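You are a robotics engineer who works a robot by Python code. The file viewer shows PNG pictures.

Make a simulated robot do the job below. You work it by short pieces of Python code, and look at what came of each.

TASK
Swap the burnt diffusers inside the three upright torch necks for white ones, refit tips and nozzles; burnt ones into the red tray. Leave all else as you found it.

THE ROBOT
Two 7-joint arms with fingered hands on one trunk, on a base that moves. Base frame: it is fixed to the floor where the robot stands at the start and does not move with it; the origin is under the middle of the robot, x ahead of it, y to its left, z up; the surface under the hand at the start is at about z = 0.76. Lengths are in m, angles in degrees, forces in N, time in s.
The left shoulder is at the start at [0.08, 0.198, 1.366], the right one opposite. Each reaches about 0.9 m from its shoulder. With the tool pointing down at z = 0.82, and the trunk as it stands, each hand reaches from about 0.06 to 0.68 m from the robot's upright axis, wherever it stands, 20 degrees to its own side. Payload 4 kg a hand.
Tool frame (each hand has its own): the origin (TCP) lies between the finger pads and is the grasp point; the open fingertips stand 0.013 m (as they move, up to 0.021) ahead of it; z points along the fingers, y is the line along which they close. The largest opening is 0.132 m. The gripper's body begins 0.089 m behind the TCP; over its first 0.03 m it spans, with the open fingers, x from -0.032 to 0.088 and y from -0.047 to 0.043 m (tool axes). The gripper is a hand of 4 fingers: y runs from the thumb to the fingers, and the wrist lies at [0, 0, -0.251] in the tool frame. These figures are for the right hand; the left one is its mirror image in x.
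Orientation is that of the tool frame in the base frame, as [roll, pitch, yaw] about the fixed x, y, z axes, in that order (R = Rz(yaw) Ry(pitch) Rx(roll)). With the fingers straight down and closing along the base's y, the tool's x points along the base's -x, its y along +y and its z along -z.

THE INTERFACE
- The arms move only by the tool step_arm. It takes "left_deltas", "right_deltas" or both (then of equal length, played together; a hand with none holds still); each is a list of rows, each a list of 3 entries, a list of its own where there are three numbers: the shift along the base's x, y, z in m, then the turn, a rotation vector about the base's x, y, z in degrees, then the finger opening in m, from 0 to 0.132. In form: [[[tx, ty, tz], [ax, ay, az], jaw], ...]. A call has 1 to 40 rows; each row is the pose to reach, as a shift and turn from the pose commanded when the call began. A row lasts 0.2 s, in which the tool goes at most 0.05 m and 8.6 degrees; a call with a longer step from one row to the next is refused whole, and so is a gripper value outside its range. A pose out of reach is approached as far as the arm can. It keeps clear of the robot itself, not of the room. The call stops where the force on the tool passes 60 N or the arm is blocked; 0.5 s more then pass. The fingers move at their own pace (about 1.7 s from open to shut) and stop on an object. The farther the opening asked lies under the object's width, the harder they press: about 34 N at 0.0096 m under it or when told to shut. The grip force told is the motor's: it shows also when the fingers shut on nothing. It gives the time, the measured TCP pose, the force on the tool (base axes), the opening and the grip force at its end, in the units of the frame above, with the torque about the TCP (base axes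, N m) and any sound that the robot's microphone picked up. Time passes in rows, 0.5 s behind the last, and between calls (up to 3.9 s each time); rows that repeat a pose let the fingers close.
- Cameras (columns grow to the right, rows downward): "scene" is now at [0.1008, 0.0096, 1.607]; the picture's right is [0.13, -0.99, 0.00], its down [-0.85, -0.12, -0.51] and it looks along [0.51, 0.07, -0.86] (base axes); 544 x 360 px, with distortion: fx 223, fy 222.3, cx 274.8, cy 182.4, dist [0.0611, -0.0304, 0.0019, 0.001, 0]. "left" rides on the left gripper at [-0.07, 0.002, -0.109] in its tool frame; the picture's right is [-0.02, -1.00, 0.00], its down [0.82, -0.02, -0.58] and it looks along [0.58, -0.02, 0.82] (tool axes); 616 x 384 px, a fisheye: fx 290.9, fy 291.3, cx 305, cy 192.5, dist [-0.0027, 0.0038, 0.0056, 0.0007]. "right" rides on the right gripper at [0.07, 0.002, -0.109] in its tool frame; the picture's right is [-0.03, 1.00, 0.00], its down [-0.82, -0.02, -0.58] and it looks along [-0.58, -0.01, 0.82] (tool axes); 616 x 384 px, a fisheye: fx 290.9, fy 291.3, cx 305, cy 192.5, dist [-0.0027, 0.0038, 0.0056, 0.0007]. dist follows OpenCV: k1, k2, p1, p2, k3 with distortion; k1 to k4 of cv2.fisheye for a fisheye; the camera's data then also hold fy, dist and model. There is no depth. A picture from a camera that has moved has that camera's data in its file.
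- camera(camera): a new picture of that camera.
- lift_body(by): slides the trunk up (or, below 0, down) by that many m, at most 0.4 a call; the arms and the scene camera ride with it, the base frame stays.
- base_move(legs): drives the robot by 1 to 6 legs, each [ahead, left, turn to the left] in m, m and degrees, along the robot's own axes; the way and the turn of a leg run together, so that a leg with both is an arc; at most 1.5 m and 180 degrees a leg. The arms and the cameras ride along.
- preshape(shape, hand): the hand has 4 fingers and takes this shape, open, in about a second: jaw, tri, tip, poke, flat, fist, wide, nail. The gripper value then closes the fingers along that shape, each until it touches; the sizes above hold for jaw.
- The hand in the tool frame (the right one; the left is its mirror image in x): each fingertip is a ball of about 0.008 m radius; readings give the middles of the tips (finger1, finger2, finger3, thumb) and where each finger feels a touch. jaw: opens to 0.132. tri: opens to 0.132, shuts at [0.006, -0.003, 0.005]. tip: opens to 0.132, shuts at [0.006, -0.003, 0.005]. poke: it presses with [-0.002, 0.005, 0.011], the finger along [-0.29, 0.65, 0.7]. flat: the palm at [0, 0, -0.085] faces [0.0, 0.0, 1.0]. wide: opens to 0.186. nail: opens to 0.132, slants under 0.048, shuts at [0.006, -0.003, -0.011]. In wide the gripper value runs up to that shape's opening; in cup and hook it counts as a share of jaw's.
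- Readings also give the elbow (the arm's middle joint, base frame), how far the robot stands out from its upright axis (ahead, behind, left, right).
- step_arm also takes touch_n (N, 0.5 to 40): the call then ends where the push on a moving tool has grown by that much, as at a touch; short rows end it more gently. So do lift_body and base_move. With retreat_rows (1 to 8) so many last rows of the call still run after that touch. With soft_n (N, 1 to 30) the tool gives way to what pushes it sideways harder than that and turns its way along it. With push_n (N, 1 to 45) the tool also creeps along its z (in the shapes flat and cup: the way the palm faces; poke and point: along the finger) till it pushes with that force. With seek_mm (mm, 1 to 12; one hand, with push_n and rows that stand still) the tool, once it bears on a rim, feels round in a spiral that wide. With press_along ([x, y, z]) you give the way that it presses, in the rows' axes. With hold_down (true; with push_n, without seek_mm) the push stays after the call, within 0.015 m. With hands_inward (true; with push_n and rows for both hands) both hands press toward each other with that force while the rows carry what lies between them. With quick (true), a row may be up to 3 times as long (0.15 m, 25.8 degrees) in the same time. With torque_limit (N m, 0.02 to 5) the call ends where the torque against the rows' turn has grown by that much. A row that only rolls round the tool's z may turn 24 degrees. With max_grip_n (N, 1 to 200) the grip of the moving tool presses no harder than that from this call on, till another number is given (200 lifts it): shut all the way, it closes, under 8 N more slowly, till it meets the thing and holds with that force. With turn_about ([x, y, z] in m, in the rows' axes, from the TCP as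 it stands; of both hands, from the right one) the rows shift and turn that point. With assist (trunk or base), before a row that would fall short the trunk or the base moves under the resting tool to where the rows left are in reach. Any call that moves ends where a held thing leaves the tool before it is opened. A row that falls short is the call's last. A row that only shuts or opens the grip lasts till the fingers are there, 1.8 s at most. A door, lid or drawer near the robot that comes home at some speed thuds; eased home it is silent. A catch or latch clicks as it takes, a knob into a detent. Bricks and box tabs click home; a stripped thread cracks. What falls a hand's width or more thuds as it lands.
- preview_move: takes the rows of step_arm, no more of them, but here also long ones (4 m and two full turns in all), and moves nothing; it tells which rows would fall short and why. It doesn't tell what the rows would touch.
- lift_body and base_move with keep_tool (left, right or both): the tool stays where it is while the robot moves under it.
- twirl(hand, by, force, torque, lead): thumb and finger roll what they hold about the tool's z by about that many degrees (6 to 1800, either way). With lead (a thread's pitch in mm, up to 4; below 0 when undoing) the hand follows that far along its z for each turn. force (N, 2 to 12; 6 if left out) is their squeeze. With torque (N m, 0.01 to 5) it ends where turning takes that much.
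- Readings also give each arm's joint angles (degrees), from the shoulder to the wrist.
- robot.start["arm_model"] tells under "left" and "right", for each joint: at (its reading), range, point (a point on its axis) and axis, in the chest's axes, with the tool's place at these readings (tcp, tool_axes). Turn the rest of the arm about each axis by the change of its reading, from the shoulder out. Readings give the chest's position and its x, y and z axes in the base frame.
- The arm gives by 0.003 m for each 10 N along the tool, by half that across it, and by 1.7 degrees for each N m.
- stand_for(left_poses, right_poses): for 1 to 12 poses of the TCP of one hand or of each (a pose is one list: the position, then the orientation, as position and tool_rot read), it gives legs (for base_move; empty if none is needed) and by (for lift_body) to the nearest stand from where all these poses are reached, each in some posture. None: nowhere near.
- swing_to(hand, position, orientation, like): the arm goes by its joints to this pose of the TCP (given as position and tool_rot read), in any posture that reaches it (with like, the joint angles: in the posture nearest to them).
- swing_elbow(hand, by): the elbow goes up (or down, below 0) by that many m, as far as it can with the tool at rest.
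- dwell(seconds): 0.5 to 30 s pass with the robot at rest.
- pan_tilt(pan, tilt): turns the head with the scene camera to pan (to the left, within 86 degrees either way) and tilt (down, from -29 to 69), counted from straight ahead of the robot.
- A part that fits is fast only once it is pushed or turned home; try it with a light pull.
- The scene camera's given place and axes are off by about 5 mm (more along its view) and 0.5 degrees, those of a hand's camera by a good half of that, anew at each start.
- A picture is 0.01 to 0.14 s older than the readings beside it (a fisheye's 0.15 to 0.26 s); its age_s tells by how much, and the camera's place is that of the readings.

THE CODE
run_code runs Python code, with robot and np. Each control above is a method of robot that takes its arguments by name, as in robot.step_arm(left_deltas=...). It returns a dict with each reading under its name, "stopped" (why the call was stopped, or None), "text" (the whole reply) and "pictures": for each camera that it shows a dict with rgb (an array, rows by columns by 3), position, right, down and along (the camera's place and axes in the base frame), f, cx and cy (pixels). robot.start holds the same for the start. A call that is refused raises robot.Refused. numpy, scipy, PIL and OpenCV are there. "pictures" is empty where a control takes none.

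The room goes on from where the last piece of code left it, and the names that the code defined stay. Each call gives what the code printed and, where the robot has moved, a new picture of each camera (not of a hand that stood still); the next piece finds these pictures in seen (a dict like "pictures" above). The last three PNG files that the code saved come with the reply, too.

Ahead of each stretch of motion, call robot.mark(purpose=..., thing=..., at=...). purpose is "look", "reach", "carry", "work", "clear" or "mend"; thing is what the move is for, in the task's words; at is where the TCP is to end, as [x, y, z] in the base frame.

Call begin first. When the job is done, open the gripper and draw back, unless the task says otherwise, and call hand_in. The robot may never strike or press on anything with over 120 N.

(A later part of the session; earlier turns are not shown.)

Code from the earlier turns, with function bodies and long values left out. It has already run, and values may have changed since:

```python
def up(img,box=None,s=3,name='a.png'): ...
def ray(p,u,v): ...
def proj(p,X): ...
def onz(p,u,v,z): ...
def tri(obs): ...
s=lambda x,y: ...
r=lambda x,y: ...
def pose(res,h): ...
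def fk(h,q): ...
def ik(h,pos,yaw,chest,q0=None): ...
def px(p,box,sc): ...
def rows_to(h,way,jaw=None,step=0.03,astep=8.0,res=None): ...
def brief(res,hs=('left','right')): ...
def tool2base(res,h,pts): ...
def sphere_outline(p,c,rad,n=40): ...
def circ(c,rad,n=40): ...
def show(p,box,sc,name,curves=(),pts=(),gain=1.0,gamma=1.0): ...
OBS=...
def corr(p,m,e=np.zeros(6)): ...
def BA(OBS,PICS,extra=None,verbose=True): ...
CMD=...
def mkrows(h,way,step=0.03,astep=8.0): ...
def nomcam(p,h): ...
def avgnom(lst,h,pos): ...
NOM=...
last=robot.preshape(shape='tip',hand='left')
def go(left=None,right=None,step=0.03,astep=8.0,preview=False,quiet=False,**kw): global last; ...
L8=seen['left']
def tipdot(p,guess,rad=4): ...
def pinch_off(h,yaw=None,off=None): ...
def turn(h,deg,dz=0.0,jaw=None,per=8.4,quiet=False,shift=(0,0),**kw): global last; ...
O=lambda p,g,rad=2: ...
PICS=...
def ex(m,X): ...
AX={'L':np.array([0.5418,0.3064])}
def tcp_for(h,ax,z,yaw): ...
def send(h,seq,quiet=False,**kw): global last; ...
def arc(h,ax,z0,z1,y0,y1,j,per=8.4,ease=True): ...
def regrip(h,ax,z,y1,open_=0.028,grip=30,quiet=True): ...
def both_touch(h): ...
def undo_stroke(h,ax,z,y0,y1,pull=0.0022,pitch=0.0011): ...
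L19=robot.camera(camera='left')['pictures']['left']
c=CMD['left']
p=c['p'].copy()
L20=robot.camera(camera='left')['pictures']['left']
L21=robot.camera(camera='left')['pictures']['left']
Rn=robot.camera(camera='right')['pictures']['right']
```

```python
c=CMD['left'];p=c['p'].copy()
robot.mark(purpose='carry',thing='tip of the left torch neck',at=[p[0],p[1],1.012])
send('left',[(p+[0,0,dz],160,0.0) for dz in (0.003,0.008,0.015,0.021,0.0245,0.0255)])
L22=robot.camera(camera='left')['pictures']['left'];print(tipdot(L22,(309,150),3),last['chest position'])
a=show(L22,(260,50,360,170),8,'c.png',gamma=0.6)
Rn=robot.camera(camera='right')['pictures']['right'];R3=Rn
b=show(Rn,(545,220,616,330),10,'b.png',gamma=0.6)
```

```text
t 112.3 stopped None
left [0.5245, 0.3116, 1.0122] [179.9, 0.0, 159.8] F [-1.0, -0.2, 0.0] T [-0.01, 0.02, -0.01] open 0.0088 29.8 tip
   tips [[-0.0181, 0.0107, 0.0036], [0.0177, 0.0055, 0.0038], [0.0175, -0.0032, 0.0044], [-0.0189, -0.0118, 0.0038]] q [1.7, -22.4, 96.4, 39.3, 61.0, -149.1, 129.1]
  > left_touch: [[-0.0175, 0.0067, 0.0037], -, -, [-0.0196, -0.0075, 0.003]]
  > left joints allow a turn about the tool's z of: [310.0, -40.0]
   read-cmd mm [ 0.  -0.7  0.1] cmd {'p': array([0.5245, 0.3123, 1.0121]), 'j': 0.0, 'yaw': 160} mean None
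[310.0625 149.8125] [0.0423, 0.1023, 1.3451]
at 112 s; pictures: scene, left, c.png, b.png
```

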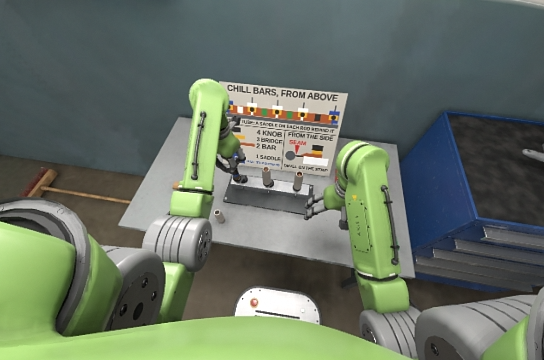

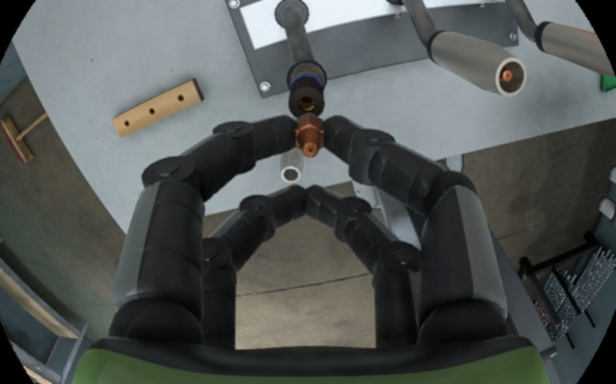

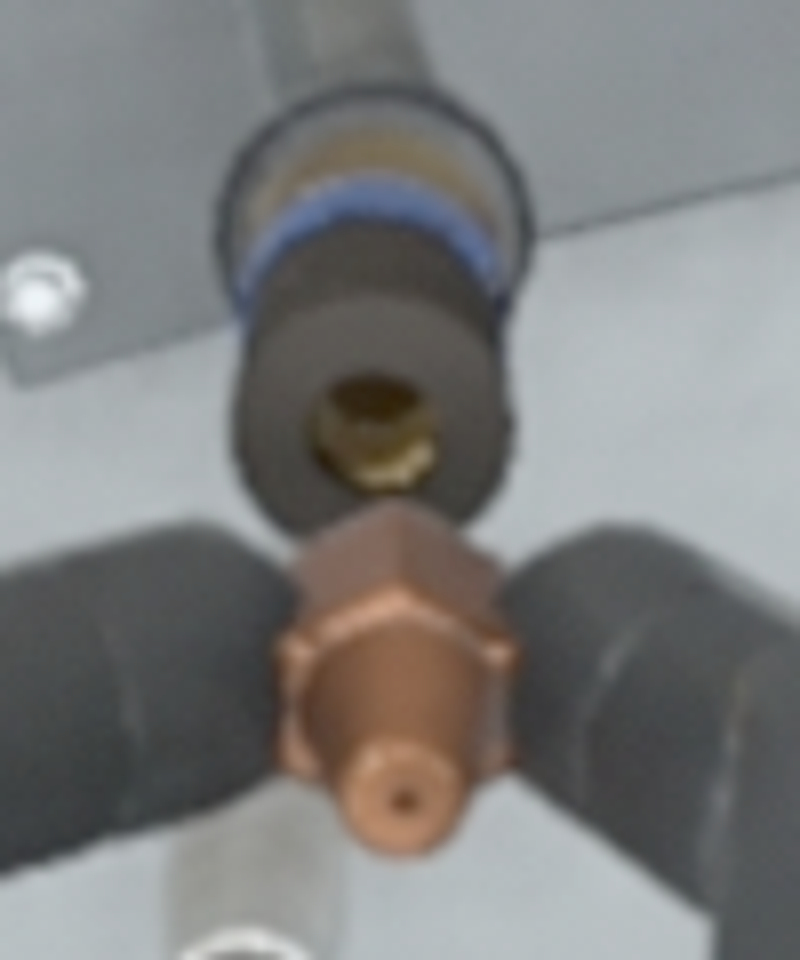

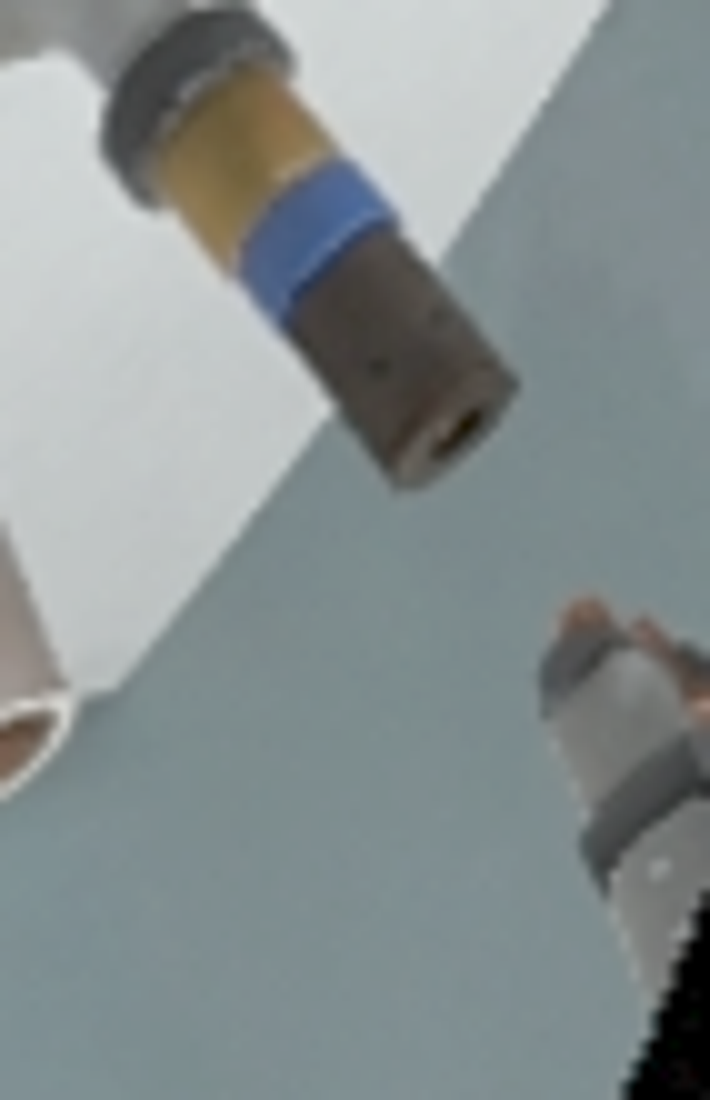

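```python
def smooth(h,way,step=0.035,astep=8.0,n=None):
    """way: list of (pos,yaw,jaw); rounded polyline with eased start and end -> seq"""
    c=CMD[h];P=[np.r_[c['p'],c['yaw'],c['j']]]
    for p,y,j in way:
        q=P[-1].copy()
        if p is not None:q[:3]=p
        if y is not None:q[3]=y
        if j is not None:q[4]=j
        P.append(q)
    P=np.array(P);D=np.maximum(np.linalg.norm(np.diff(P[:,:3],axis=0),axis=1)/step,np.abs(np.diff(P[:,3]))/astep)+1e-6
    S=np.r_[0,np.cumsum(D)];L=S[-1]
    m=max(0,int(np.ceil(L-1.35))) if n is None else n-4
    w=np.r_[0.5,np.ones(m),0.55,0.22,0.06];t=np.cumsum(w)/w.sum()*L
    Q=np.stack([np.interp(t,S,P[:,k]) for k in range(5)],1)
    return [(q[:3],q[3],q[4]) for q in Q]
def send2(seqs,preview=False,quiet=False,**kw):
    global last
    n=max(len(v) for v in seqs.values());args={}
    for h,seq in seqs.items():
        seq=seq+[seq[-1]]*(n-len(seq));c=CMD[h]
        args[h+'_deltas']=[[(np.array(p)-c['p']).tolist(),[0,0,float(y-c['yaw'])],float(j)] for p,y,j in seq]
    if preview:
        t=robot.preview_move(**args)['text'];print(n,'rows:',[l for l in t.split('\n') if 'fingertips at' not in l]);return 'every row is in reach' in t
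    last=robot.step_arm(**args,**kw)
    for h,seq in seqs.items():
        CMD[h].update(p=np.array(seq[-1][0],float),yaw=seq[-1][1],j=seq[-1][2])
        if last['stopped']: CMD[h]['p']=np.array(last[h+'_position'])
    if not quiet:
        brief(last,tuple(seqs))
        for h in seqs: print('   read-cmd mm',h,np.round((np.array(last[h+'_position'])-CMD[h]['p'])*1000,1))
        print('   chest',last['chest position'])
    return last
print(last['right_position'],last['right_tool_rot'])
TIPHOLD={'L':dict(p=CMD['left']['p'].copy())}
sl=smooth('left',[([0.525,0.36,1.02],None,None),([0.52,0.53,1.02],None,None)])
sr=smooth('right',[([0.44,0.04,1.03],None,0.10),([0.49,0.2,1.035],None,0.055),([0.545,0.29,1.02],None,0.04),([0.5598,0.3064,0.992],None,0.038)])
send2({'left':sl,'right':sr},preview=True)
```

```text
[0.4096, -0.0213, 0.9856] [-180.0, -0.1, -180.0]
14 rows: ['right hand would fall short: row 2, 3, 4 (row 2: joint 3, 6 at its end (1 is at the shoulder); short by 0.013 m and 0.0 degrees; the last pose is in reach with the trunk moved by -0.25 m; with assist the robot looks for a place from which the rows are in reach)']
at 112 s; pictures: scene
```

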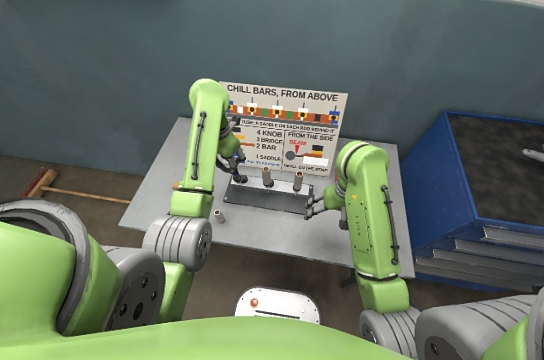

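```python
sr=smooth('right',[([0.45,0.04,0.995],None,0.10),([0.475,0.16,1.015],None,0.06),([0.505,0.25,1.02],None,0.042),([0.545,0.297,1.012],None,0.038),([0.5598,0.3064,0.992],None,0.038)])
ok=send2({'left':sl,'right':sr},preview=True)
if ok:
    robot.mark(purpose='reach',thing='burnt diffuser of the left torch neck',at=[0.5598,0.3064,0.992])
    last=robot.preshape(shape='tip',hand='right')
    send2({'left':sl,'right':sr})
```

```text
14 rows: ['every row is in reach']
t 117.2 stopped None
left [0.5213, 0.5288, 1.0207] [179.9, 0.0, 159.8] F [0.3, -0.3, -0.5] T [0.01, -0.01, 0.0] open 0.0089 30.0 tip
   tips [[-0.0181, 0.0107, 0.0036], [0.0177, 0.0055, 0.0038], [0.0175, -0.0032, 0.0044], [-0.0189, -0.0118, 0.0038]] q [29.8, -3.1, 81.3, 35.8, 62.3, -150.6, 102.3]
right [0.5577, 0.3072, 0.9934] [-180.0, -0.1, -180.0] F [1.3, -1.1, 1.0] T [-0.01, -0.02, 0.0] open 0.0372 0.0 tip
   tips [[0.0179, 0.0262, 0.0058], [-0.0178, 0.0264, 0.0048], [-0.0181, -0.0273, 0.005], [0.0188, -0.0265, 0.0062]] q [-42.7, 42.8, 30.1, 30.6, 133.1, 129.8, 85.8]
  > left_touch: [[-0.0192, 0.0062, 0.0032], -, -, [-0.0191, -0.0075, 0.0033]]
  > left joints allow a turn about the tool's z of: [280.0, -80.0]
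  > right joints allow a turn about the tool's z of: [90.0, -260.0]
   read-cmd mm left [ 1.3 -1.2  0.7]
   read-cmd mm right [-2.1  0.8  1.4]
   chest [0.0444, 0.1049, 1.3492]
at 117 s; pictures: scene, right, left
```

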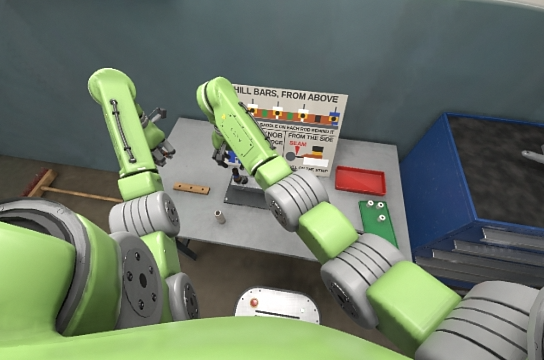

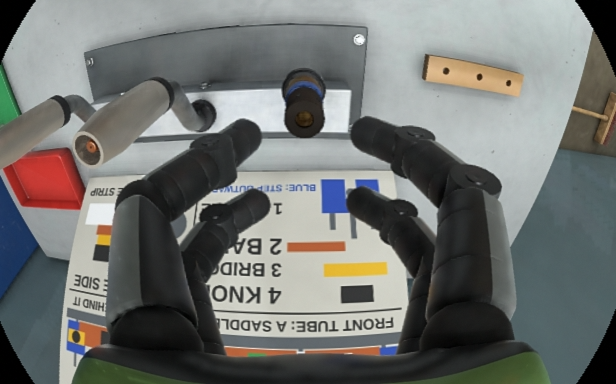

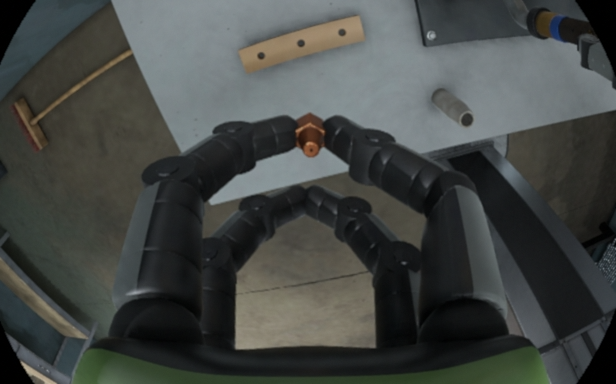

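```python
R4=seen['right'];res_r4=last;L23=seen['left'];S3=seen['scene']
r4a=show(R4,(225,55,385,235),7,'a.png',gamma=0.55)
r4b=show(R4,(340,20,540,120),6,'b.png')
l23=show(L23,(500,0,616,90),10,'c.png',gamma=0.6)
print(R4['position'],tipdot(R4,(91,146),2))
```

```text
[0.4882 0.3076 1.1024] [ 90.5625 146.6875]
at 117 s; pictures: a.png, b.png, c.png
```

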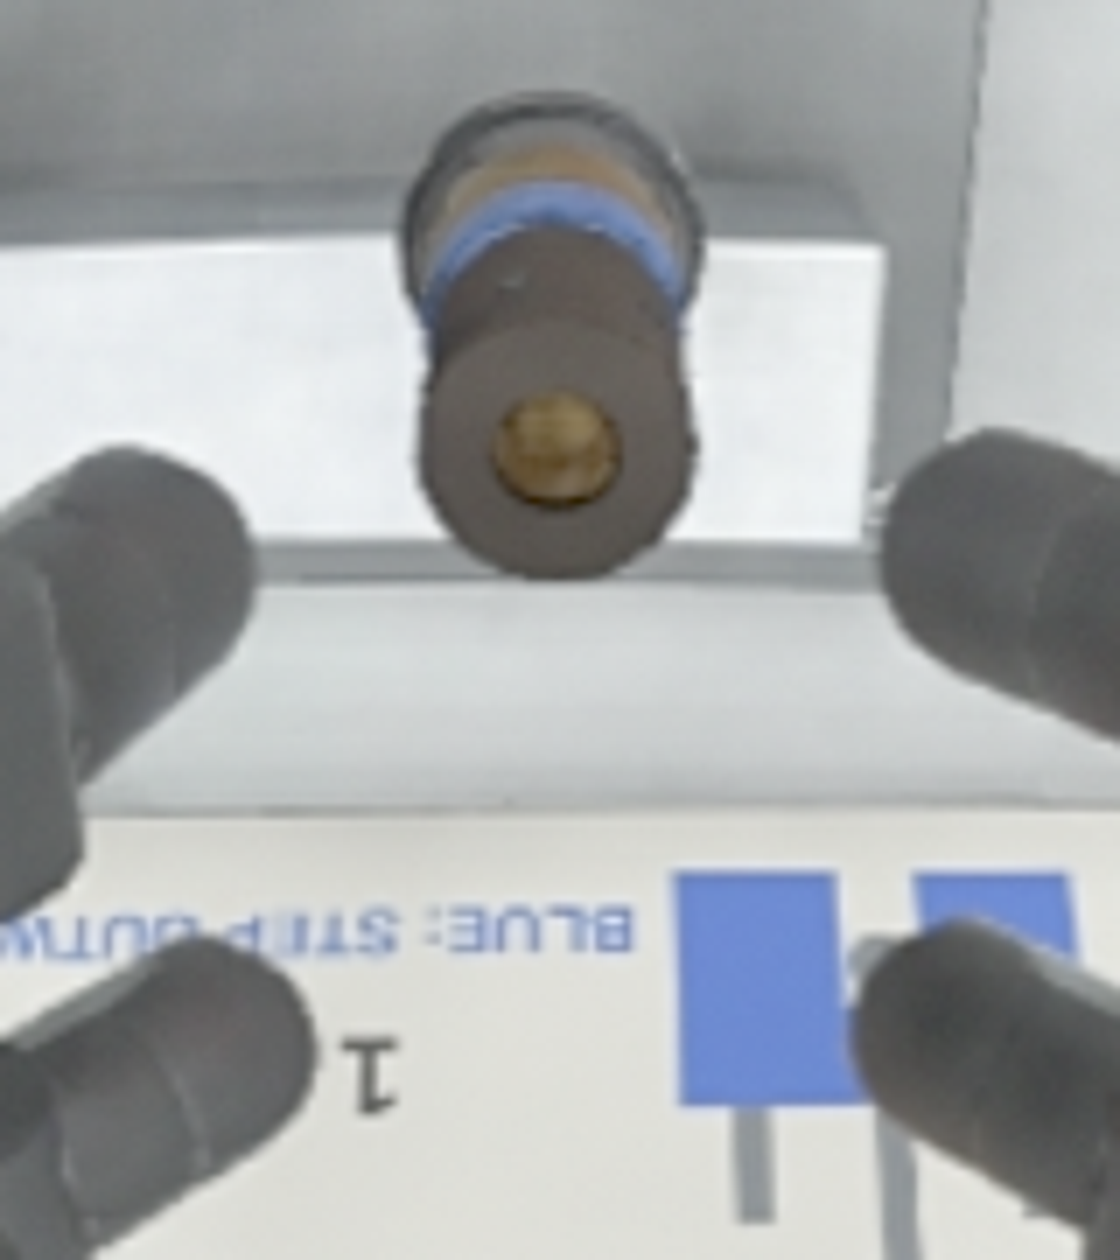

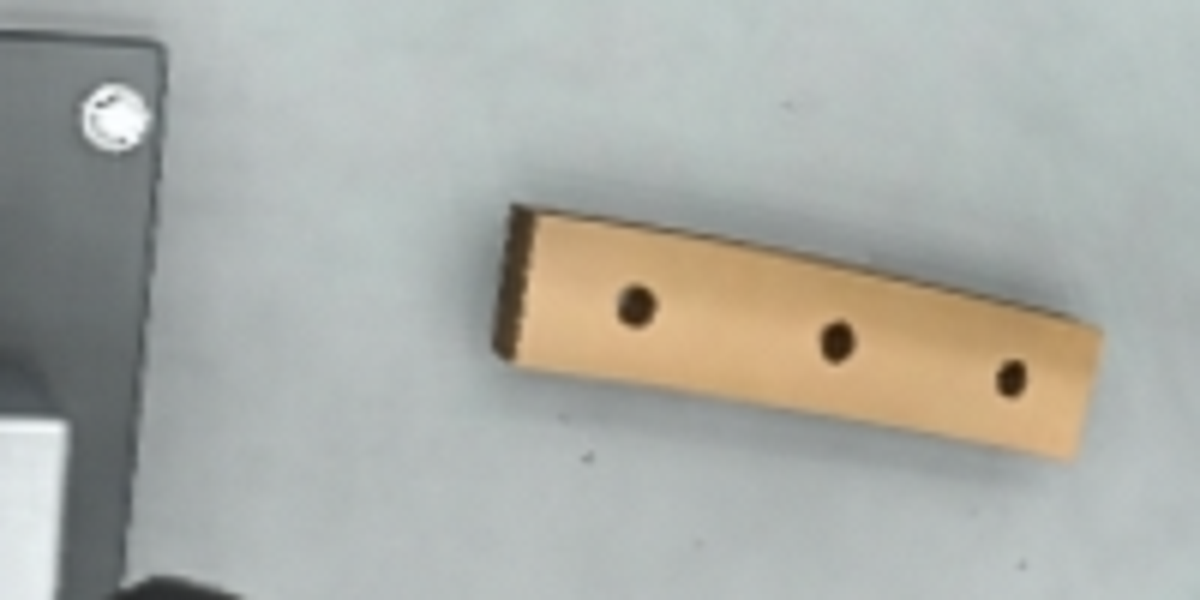

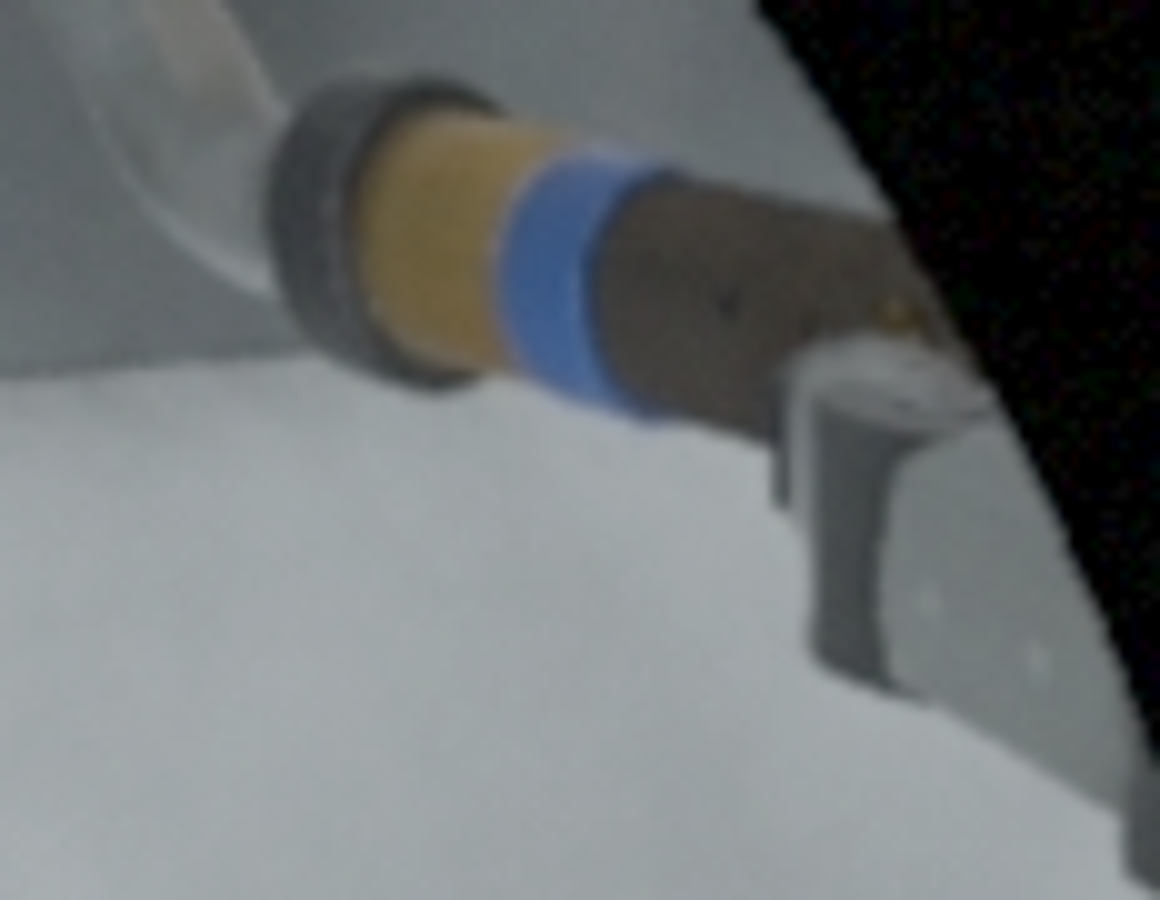

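```python
OBS['h1']+=[r4b(636,306)];OBS['h2']+=[r4b(838,342)];OBS['h3']+=[r4b(1011,379)];OBS['bNL']+=[r4b(115,118)]
OBS['tM']+=[O(R4,(91,146))];OBS['blkL']+=[r4a(884,246)];OBS['wc']+=[r4b(1103,329)];OBS['wc2']+=[r4b(515,362)]
l22=px(L22,(260,50),8)
OBS['dL']=[r4a(557,450),l22(374,432)]
OBS['tM']+=[O(L22,(507,75))];OBS['bNL']+=[l22(42,292)]
OBS['h1']+=[O(L22,(181,97),3)];OBS['h2']+=[O(L22,(153,111),3)];OBS['h3']+=[O(L22,(127,124),3)]
PICS+=[('right',R4,1),('left',L22,1)]
MNT,FX,E=BA(OBS,PICS,ex)
TR=nomcam(R4,'right');TL=nomcam(L8,'left')
tipsR=np.array([[0.018,0.0266,0.005],[-0.018,0.0266,0.005],[-0.018,-0.0266,0.005],[0.018,-0.0266,0.005]])
tipsL=np.array([[0.018,0.0231,0.005],[-0.018,0.0231,0.005],[-0.018,-0.0231,0.005],[0.018,-0.0231,0.005]])
show(R4,(215,95,400,235),6,'a.png',[sphere_outline(TR,c,0.008) for c in tipsR],gamma=0.55)
show(L8,(215,95,400,235),6,'b.png',[sphere_outline(TL,c,0.008) for c in tipsL],gamma=0.55)
o,d=ray(TR,*r4a(557,450)[1:]);print(o+d*((0.9934-0.964)-o[2])/d[2])
```

```text
cost 186.7970269953881 323
[[-2.1694  1.4963 -8.4353 -0.009   0.0783 -0.213 ]
 [ 0.3684 -1.6951  3.9096 -0.1818  0.399   0.0438]
 [-0.0741  0.4544  1.4695 -0.4331 -0.0416 -0.1002]]
[[2.9337 2.836  4.1069 0.1999 0.1966 0.2432]
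 [0.9065 1.213  1.6596 0.1399 0.124  0.1217]
 [0.4518 1.0908 1.5508 0.1223 0.1002 0.1223]]
[[-0.097  -0.0168 -0.0564 -0.0336 -0.0078  0.0266]
 [-0.0265  0.0847  0.1324  0.0226  0.0069 -0.0179]
 [ 0.1871  0.0206 -0.1292  0.1024 -0.0018  0.024 ]
 [-0.5319 -0.2477  0.1235 -0.0612  0.0028  0.0595]
 [ 0.4102  0.1437 -0.2507  0.0452 -0.0359 -0.    ]
 [ 1.6255  0.6143 -0.1372 -0.0245 -0.0097  0.0474]
 [-0.6137 -0.0947  1.5491  0.0398  0.1092  0.1905]
 [ 0.5711  0.6253 -0.2966  0.0173 -0.1546 -0.0725]
 [-0.2636 -0.332  -0.695  -0.0258  0.008  -0.0275]
 [-0.7698 -0.8496  0.0593 -0.0172  0.0187  0.028 ]
 [-0.7372 -0.2287  0.2436 -0.0741  0.0347 -0.8844]
 [ 0.253   0.2889 -0.3372  0.0114 -0.03   -0.0604]
 [ 0.3193 -0.0306 -0.1348  0.0414  0.0337  0.098 ]]
[0.5613 0.0241 0.0518]
NL [541.  307.  989.8] [0.7 0.5 2. ]
NM [537.5 197.5 988.8] [0.7 0.7 1.8]
NR [533.5  87.9 988.9] [0.9 1.4 2. ]
bNR [506.3  28.8 769.8] [0.9 0.9 2. ]
bFR [616.7  24.3 770.2] [2.6 1.2 3.4]
bNL [518.6 367.6 771.6] [0.5 0.5 2.2]
h1 [546.8 475.5 773.1] [0.6 1.  2.4]
h2 [548.7 525.  773.4] [0.7 1.3 2.5]
h3 [550.5 574.6 773.2] [0.9 1.8 2.7]
wc [536.7 602.8 769. ] [1.  2.4 3.1]
wc2 [560.8 450.1 773.6] [0.8 1.  2.5]
pNR [490.6  18.1 763.7] [0.9 1.  2. ]
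blkL [569.1 355.2 804.9] [0.6 0.6 2.2]
blkR [557.7  36.8 805.9] [2.4 1.3 3.4]
W1 [ 514.1 -246.   787.8] [1.7 2.1 2.5]
W2 [ 567.7 -246.1  787.4] [1.8 2.1 2.4]
W3 [ 570.4 -208.6  787.3] [1.7 1.8 2.4]
dot [706.6 363.5 792.2] [1.4 1.  2.6]
speck [623.9  -4.9 773.1] [3.  1.2 2.7]
red [628.6 -77.4 786.9] [1.5 1.4 2.2]
red2 [ 624.8 -272.2  785.4] [2.1 2.3 2.5]
tM [537.2 198.  986.1] [0.5 0.9 1.8]
tL [542.  307.2 985.5] [0.7 0.4 2. ]
dL [540.7 307.4 963.4] [0.4 0.4 1.9]
[0.0176 0.0016 0.0294]
at 117 s; pictures: a.png, b.png
```

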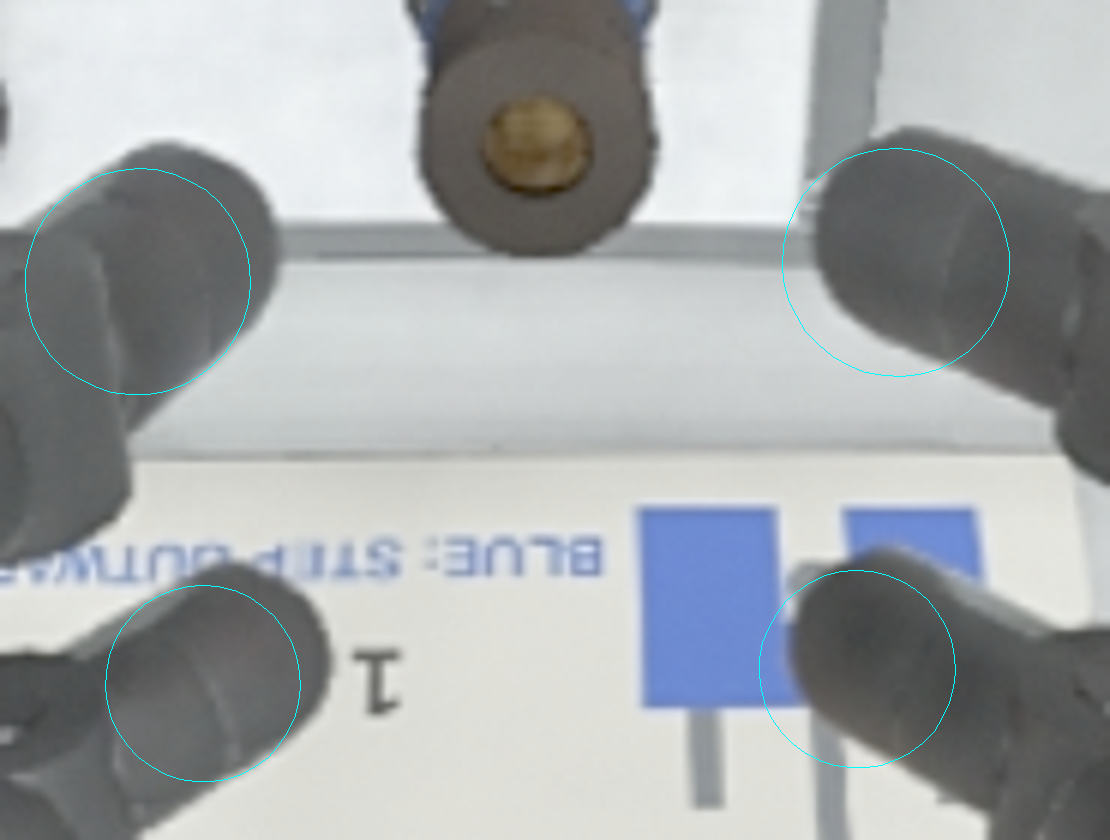

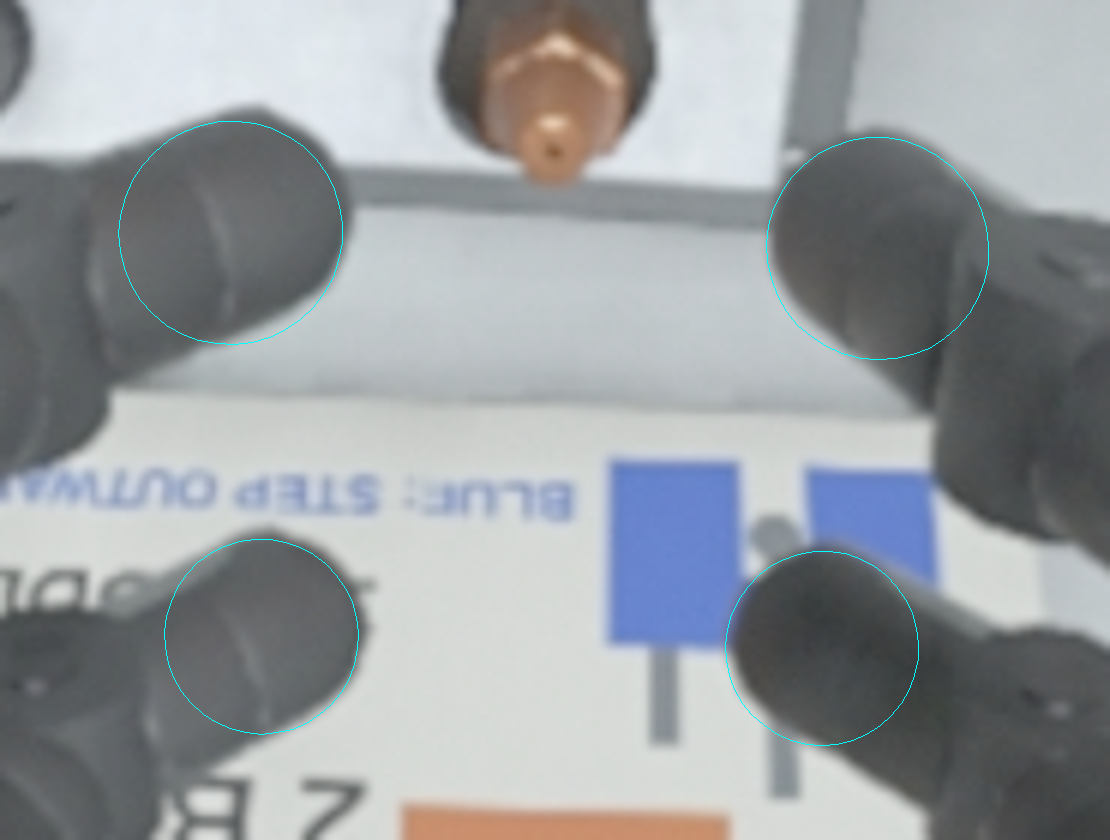

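```python
MT={'right':MNT['right']+np.array([-2.1,1.0,0,0,0,0]),'left':MNT['left']+np.array([-0.4,0.5,0,0,0,0])}
def nomcam(p,h):
    q=dict(p);q.update(NOM[h]);return corr(q,MT[h])
robot.mark(purpose='reach',thing='burnt diffuser of the left torch neck',at=[0.5598,0.3064,0.959])
e=np.array([0.5598,0.3064,0.959])
seq=[(e+[0,0,dz],180,j) for dz,j in[(0.025,0.037),(0.012,0.035),(0.004,0.033),(0.001,0.032),(0,0.03)]]
send('right',seq+[(e,180,0.0)]*2,max_grip_n=12)
```

```text
t 119.9 stopped None
right [0.5571, 0.3079, 0.9589] [-180.0, -0.1, -180.0] F [-0.1, 0.3, 0.4] T [0.02, -0.03, 0.0] open 0.0128 0.0 tip
   tips [[0.0178, 0.0175, 0.0052], [-0.019, 0.0078, 0.0045], [-0.0179, -0.0084, 0.0046], [0.0174, -0.0169, 0.0046]] q [-42.6, 43.2, 24.6, 31.9, 136.9, 123.8, 89.5]
  > left_touch: [[-0.018, 0.0064, 0.003], -, -, [-0.019, -0.0075, 0.0034]]
  > right joints allow a turn about the tool's z of: [80.0, -270.0]
   read-cmd mm [-2.7  1.5 -0.1] cmd {'p': array([0.5598, 0.3064, 0.959 ]), 'j': 0.0, 'yaw': 180} mean [-0.05, -0.37, 0.16]
at 120 s; pictures: scene, right
```

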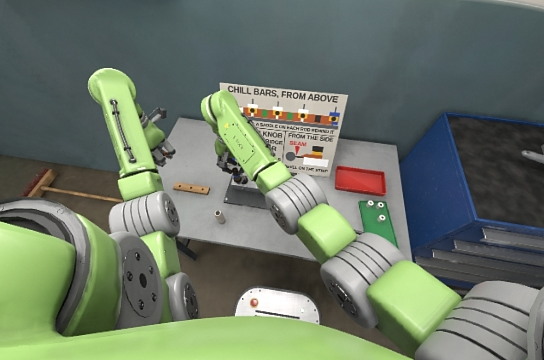

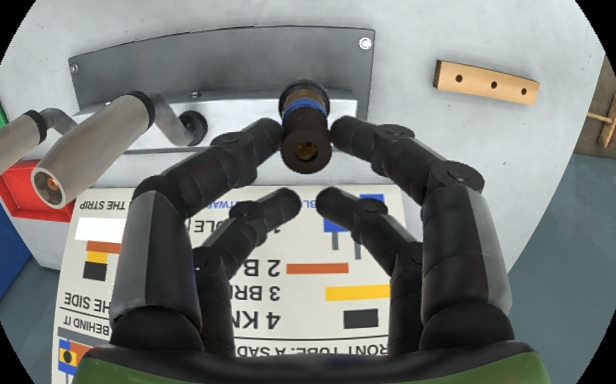

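```python
R5=seen['right'];TR=nomcam(R5,'right');print(R5['position'],last['text'])
r5=show(R5,(245,70,370,200),9,'a.png',[proj(TR,circ([0.018,0,-0.005],0.0098)),proj(TR,circ([0.018,0,0.019],0.0098)),proj(TR,circ([0.018,0,0.048],0.0142))],gamma=0.55)
Lx=robot.camera(camera='left')['pictures']['left']
show(Lx,(500,0,616,90),10,'c.png',gamma=0.6)
```

```text
[0.4877 0.3083 1.0671] time_s: 119.9
left_position: [0.5214, 0.5288, 1.0207]
left_tool_rot: [179.9, 0.0, 159.8]
left_ft_force: [0.1, -1.0, -1.2]
left_mean force: [0.16, -0.17, -0.11]
left_ft_torque: [0.0, 0.0, 0.02]
left_opening: 0.0089
left_finger_force: 29.7
left_shape: tip
left_fingertips: [[-0.0181, 0.0107, 0.0036], [0.0177, 0.0055, 0.0038], [0.0175, -0.0032, 0.0044], [-0.0189, -0.0118, 0.0038]]
left_touch: [[-0.018, 0.0064, 0.003], -, -, [-0.019, -0.0075, 0.0034]]
left_joint angles: [29.8, -3.1, 81.3, 35.7, 62.3, -150.6, 102.3]
left_elbow: [0.2648, 0.3805, 1.1831]
right_position: [0.5571, 0.3079, 0.9589]
right_tool_rot: [-180.0, -0.1, -180.0]
right_ft_force: [-0.1, 0.3, 0.4]
right_mean force: [-0.05, -0.37, 0.16]
right_ft_torque: [0.02, -0.03, 0.0]
right_opening: 0.0128
right_finger_force: 0.0
right_shape: tip
right_fingertips: [[0.0178, 0.0175, 0.0052], [-0.019, 0.0078, 0.0045], [-0.0179, -0.0084, 0.0046], [0.0174, -0.0169, 0.0046]]
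right_joint angles: [-42.6, 43.2, 24.6, 31.9, 136.9, 123.8, 89.5]
right_elbow: [0.3314, 0.0986, 1.1956]
right joints allow a turn about the tool's z of: [80.0, -270.0]
trunk travel left (down, up): [-0.758, 0.082]
robot x, y, heading: [0.0406, 0.099, 0.1]
stands out: [0.572, 0.275, 0.487, 0.291]
chest position: [0.0445, 0.1048, 1.3492]
chest axes: [[1.0, 0.0, -0.0026], [0.0, 1.0, -0.0017], [0.0026, 0.0017, 1.0]]
head pan, tilt: [7.7, 59.3]
at 120 s; pictures: a.png, c.png
```

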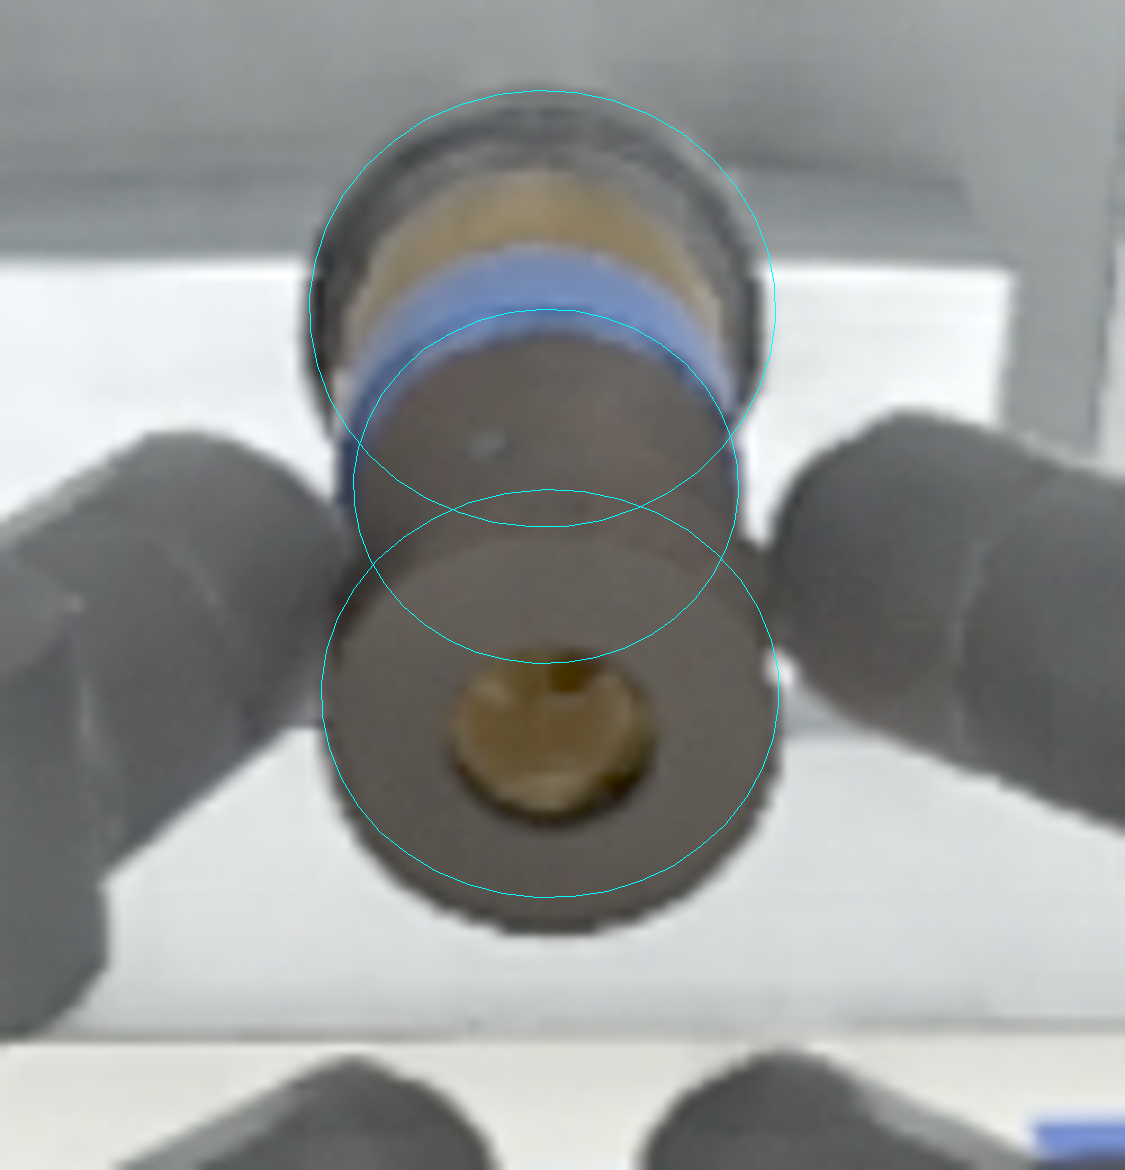

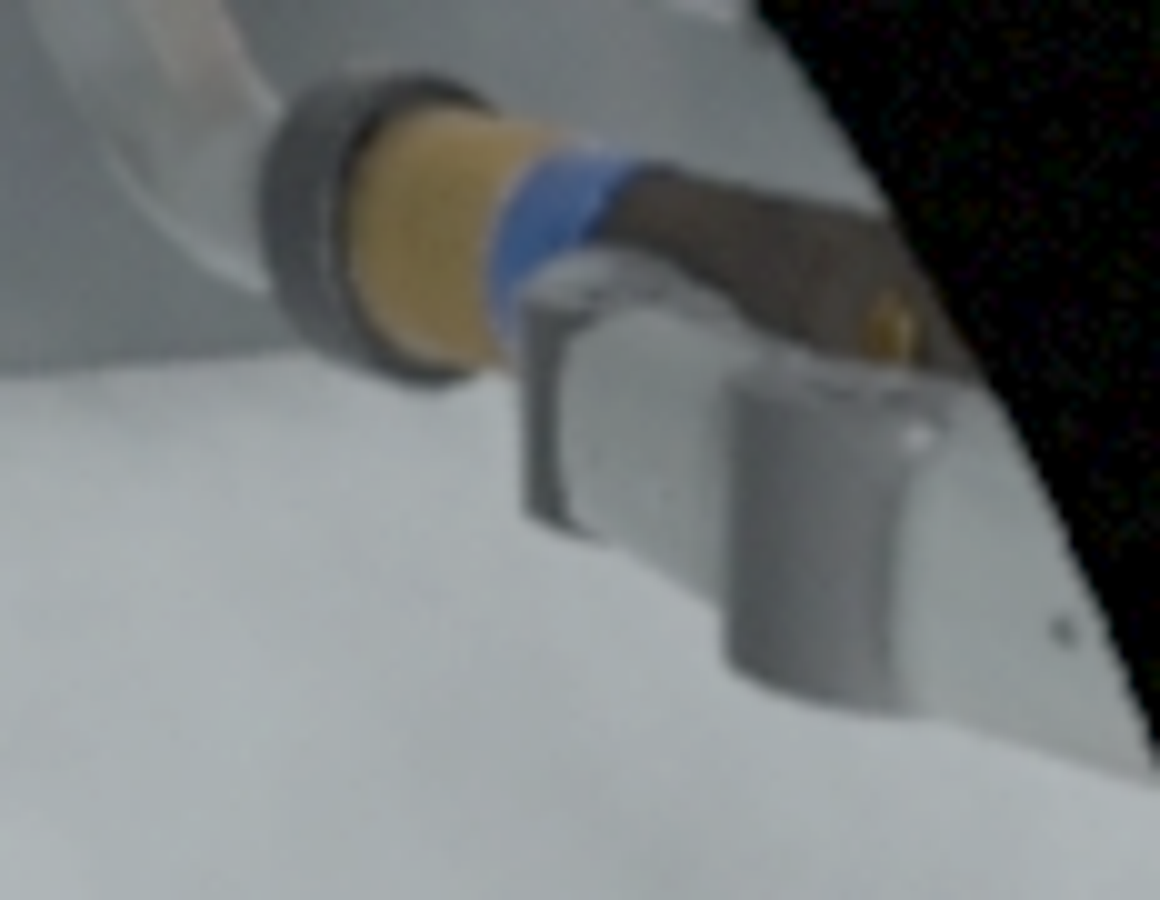

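```python
def touching(h):
    t=last.get(h+'_touch'); return t is not None and t[0] is not None and t[3] is not None
def shut(h,grip,tries=3):
    for k in range(tries):
        c=CMD[h];send(h,[(c['p'],c['yaw'],0.0)]*2,max_grip_n=grip,quiet=True)
        if touching(h): break
    brief(last,(h,));print('   mean',last.get(h+'_mean force'));return touching(h)
e=np.array([0.5615,0.3064,0.959])
send('right',[(e,180,0.0)]*3,max_grip_n=12)
R6=robot.camera(camera='right')['pictures']['right']
r6=show(R6,(245,70,370,200),8,'a.png',[proj(TR,circ([0.018,0,-0.005],0.0098)),proj(TR,circ([0.018,0,0.019],0.0098)),proj(TR,circ([0.018,0,0.048],0.0142))],gamma=0.55)
if touching('right'):
    robot.mark(purpose='work',thing='burnt diffuser of the left torch neck',at=[0.5615,0.3064,0.995])
    send('right',[(e+[0,0,dz],180,0.0) for dz in (0.002,0.006,0.011,0.016,0.021,0.026,0.031,0.035,0.037)],touch_n=8)
```

```text
t 121.0 stopped None
right [0.5593, 0.306, 0.9592] [-179.9, -0.1, -180.0] F [-1.7, 0.6, 2.0] T [-0.01, -0.01, -0.01] open 0.0114 12.1 tip
   tips [[0.0178, 0.0151, 0.0055], [-0.0175, 0.0051, 0.0039], [-0.0176, -0.0058, 0.0039], [0.0181, -0.014, 0.0045]] q [-42.4, 43.5, 24.2, 31.7, 137.1, 123.5, 89.5]
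  > left_touch: [[-0.0181, 0.0056, 0.002], -, -, [-0.0188, -0.0068, 0.0031]]
  > right_touch: [[0.0192, 0.0094, 0.0052], -, -, [0.0181, -0.01, 0.0047]]
  > right joints allow a turn about the tool's z of: [80.0, -270.0]
   read-cmd mm [-2.2 -0.4  0.2] cmd {'p': array([0.5615, 0.3064, 0.959 ]), 'j': 0.0, 'yaw': 180} mean [-1.27, 0.27, -0.62]
t 123.3 stopped None
right [0.5601, 0.3073, 0.9964] [-179.9, -0.1, -180.0] F [-0.1, 0.6, -0.3] T [0.03, 0.02, -0.03] open 0.0114 11.8 tip
   tips [[0.0189, 0.0138, 0.0051], [-0.0175, 0.0051, 0.0039], [-0.0176, -0.0058, 0.0039], [0.0181, -0.014, 0.0045]] q [-42.5, 43.6, 29.4, 30.7, 132.8, 130.3, 85.3]
  > left_touch: [[-0.0184, 0.0053, 0.0035], -, -, [-0.0192, -0.0071, 0.0031]]
  > right_touch: [[0.0193, 0.0089, 0.0046], -, -, [0.0181, -0.0102, 0.0049]]
  > right joints allow a turn about the tool's z of: [90.0, -260.0]
   read-cmd mm [-1.4  0.9  0.4] cmd {'p': array([0.5615, 0.3064, 0.996 ]), 'j': 0.0, 'yaw': 180} mean None
at 123 s; pictures: scene, right, a.png
```

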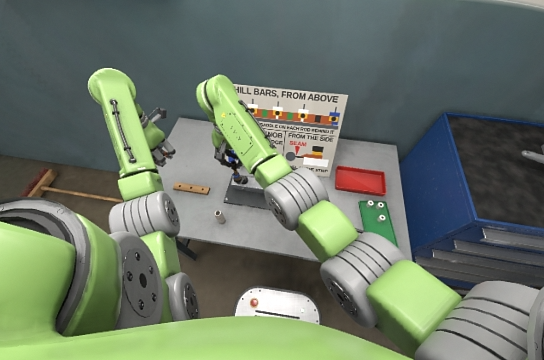

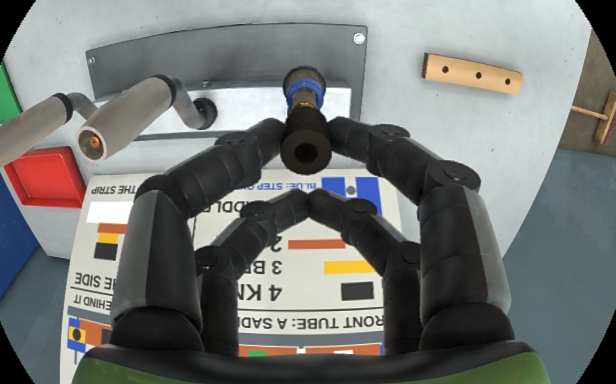

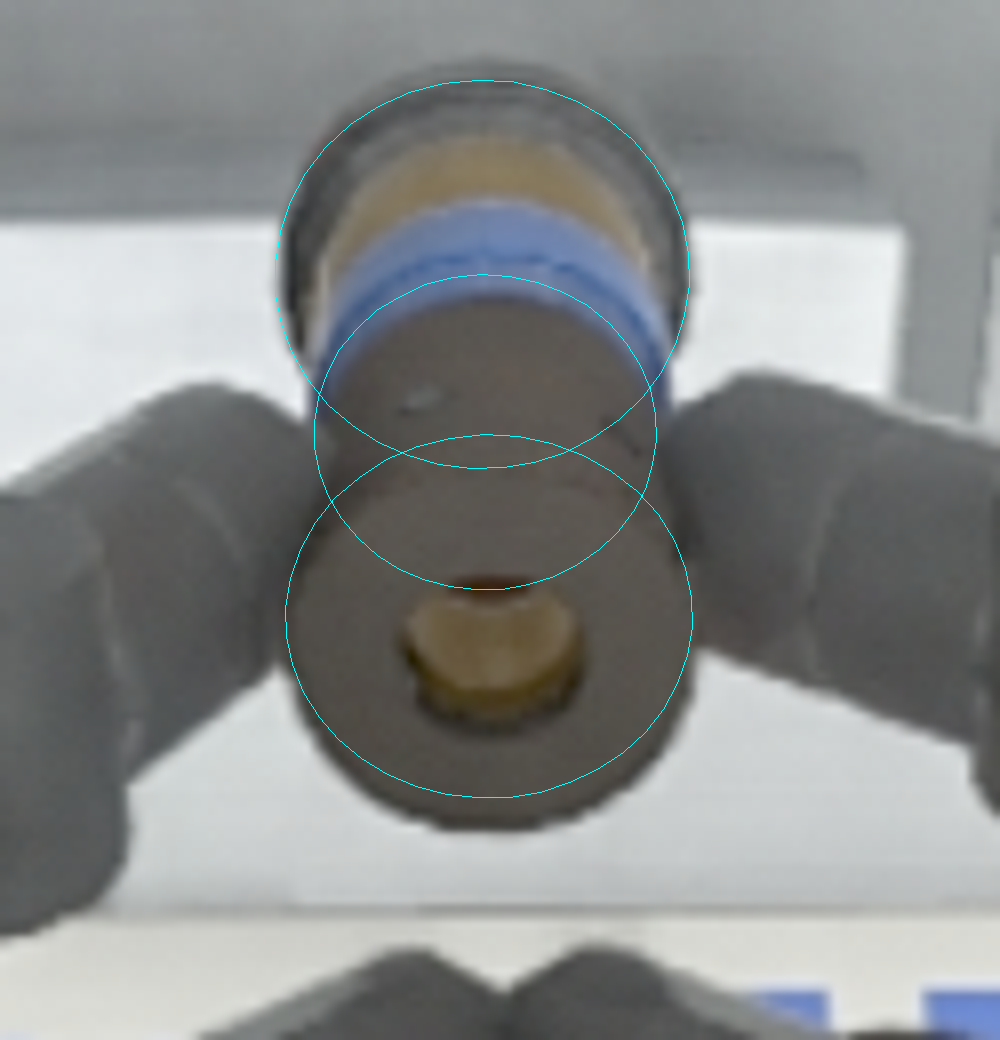

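```python
R7=seen['right'];res_r7=last
r7=show(R7,(255,55,360,185),9,'a.png',gamma=0.55)
Lx=robot.camera(camera='left')['pictures']['left'];L24=Lx
show(Lx,(500,0,616,90),10,'c.png',gamma=0.6)
s3=show(S3,(325,155,415,255),10,'b.png')
```

```text
at 123 s; pictures: a.png, c.png, b.png
```

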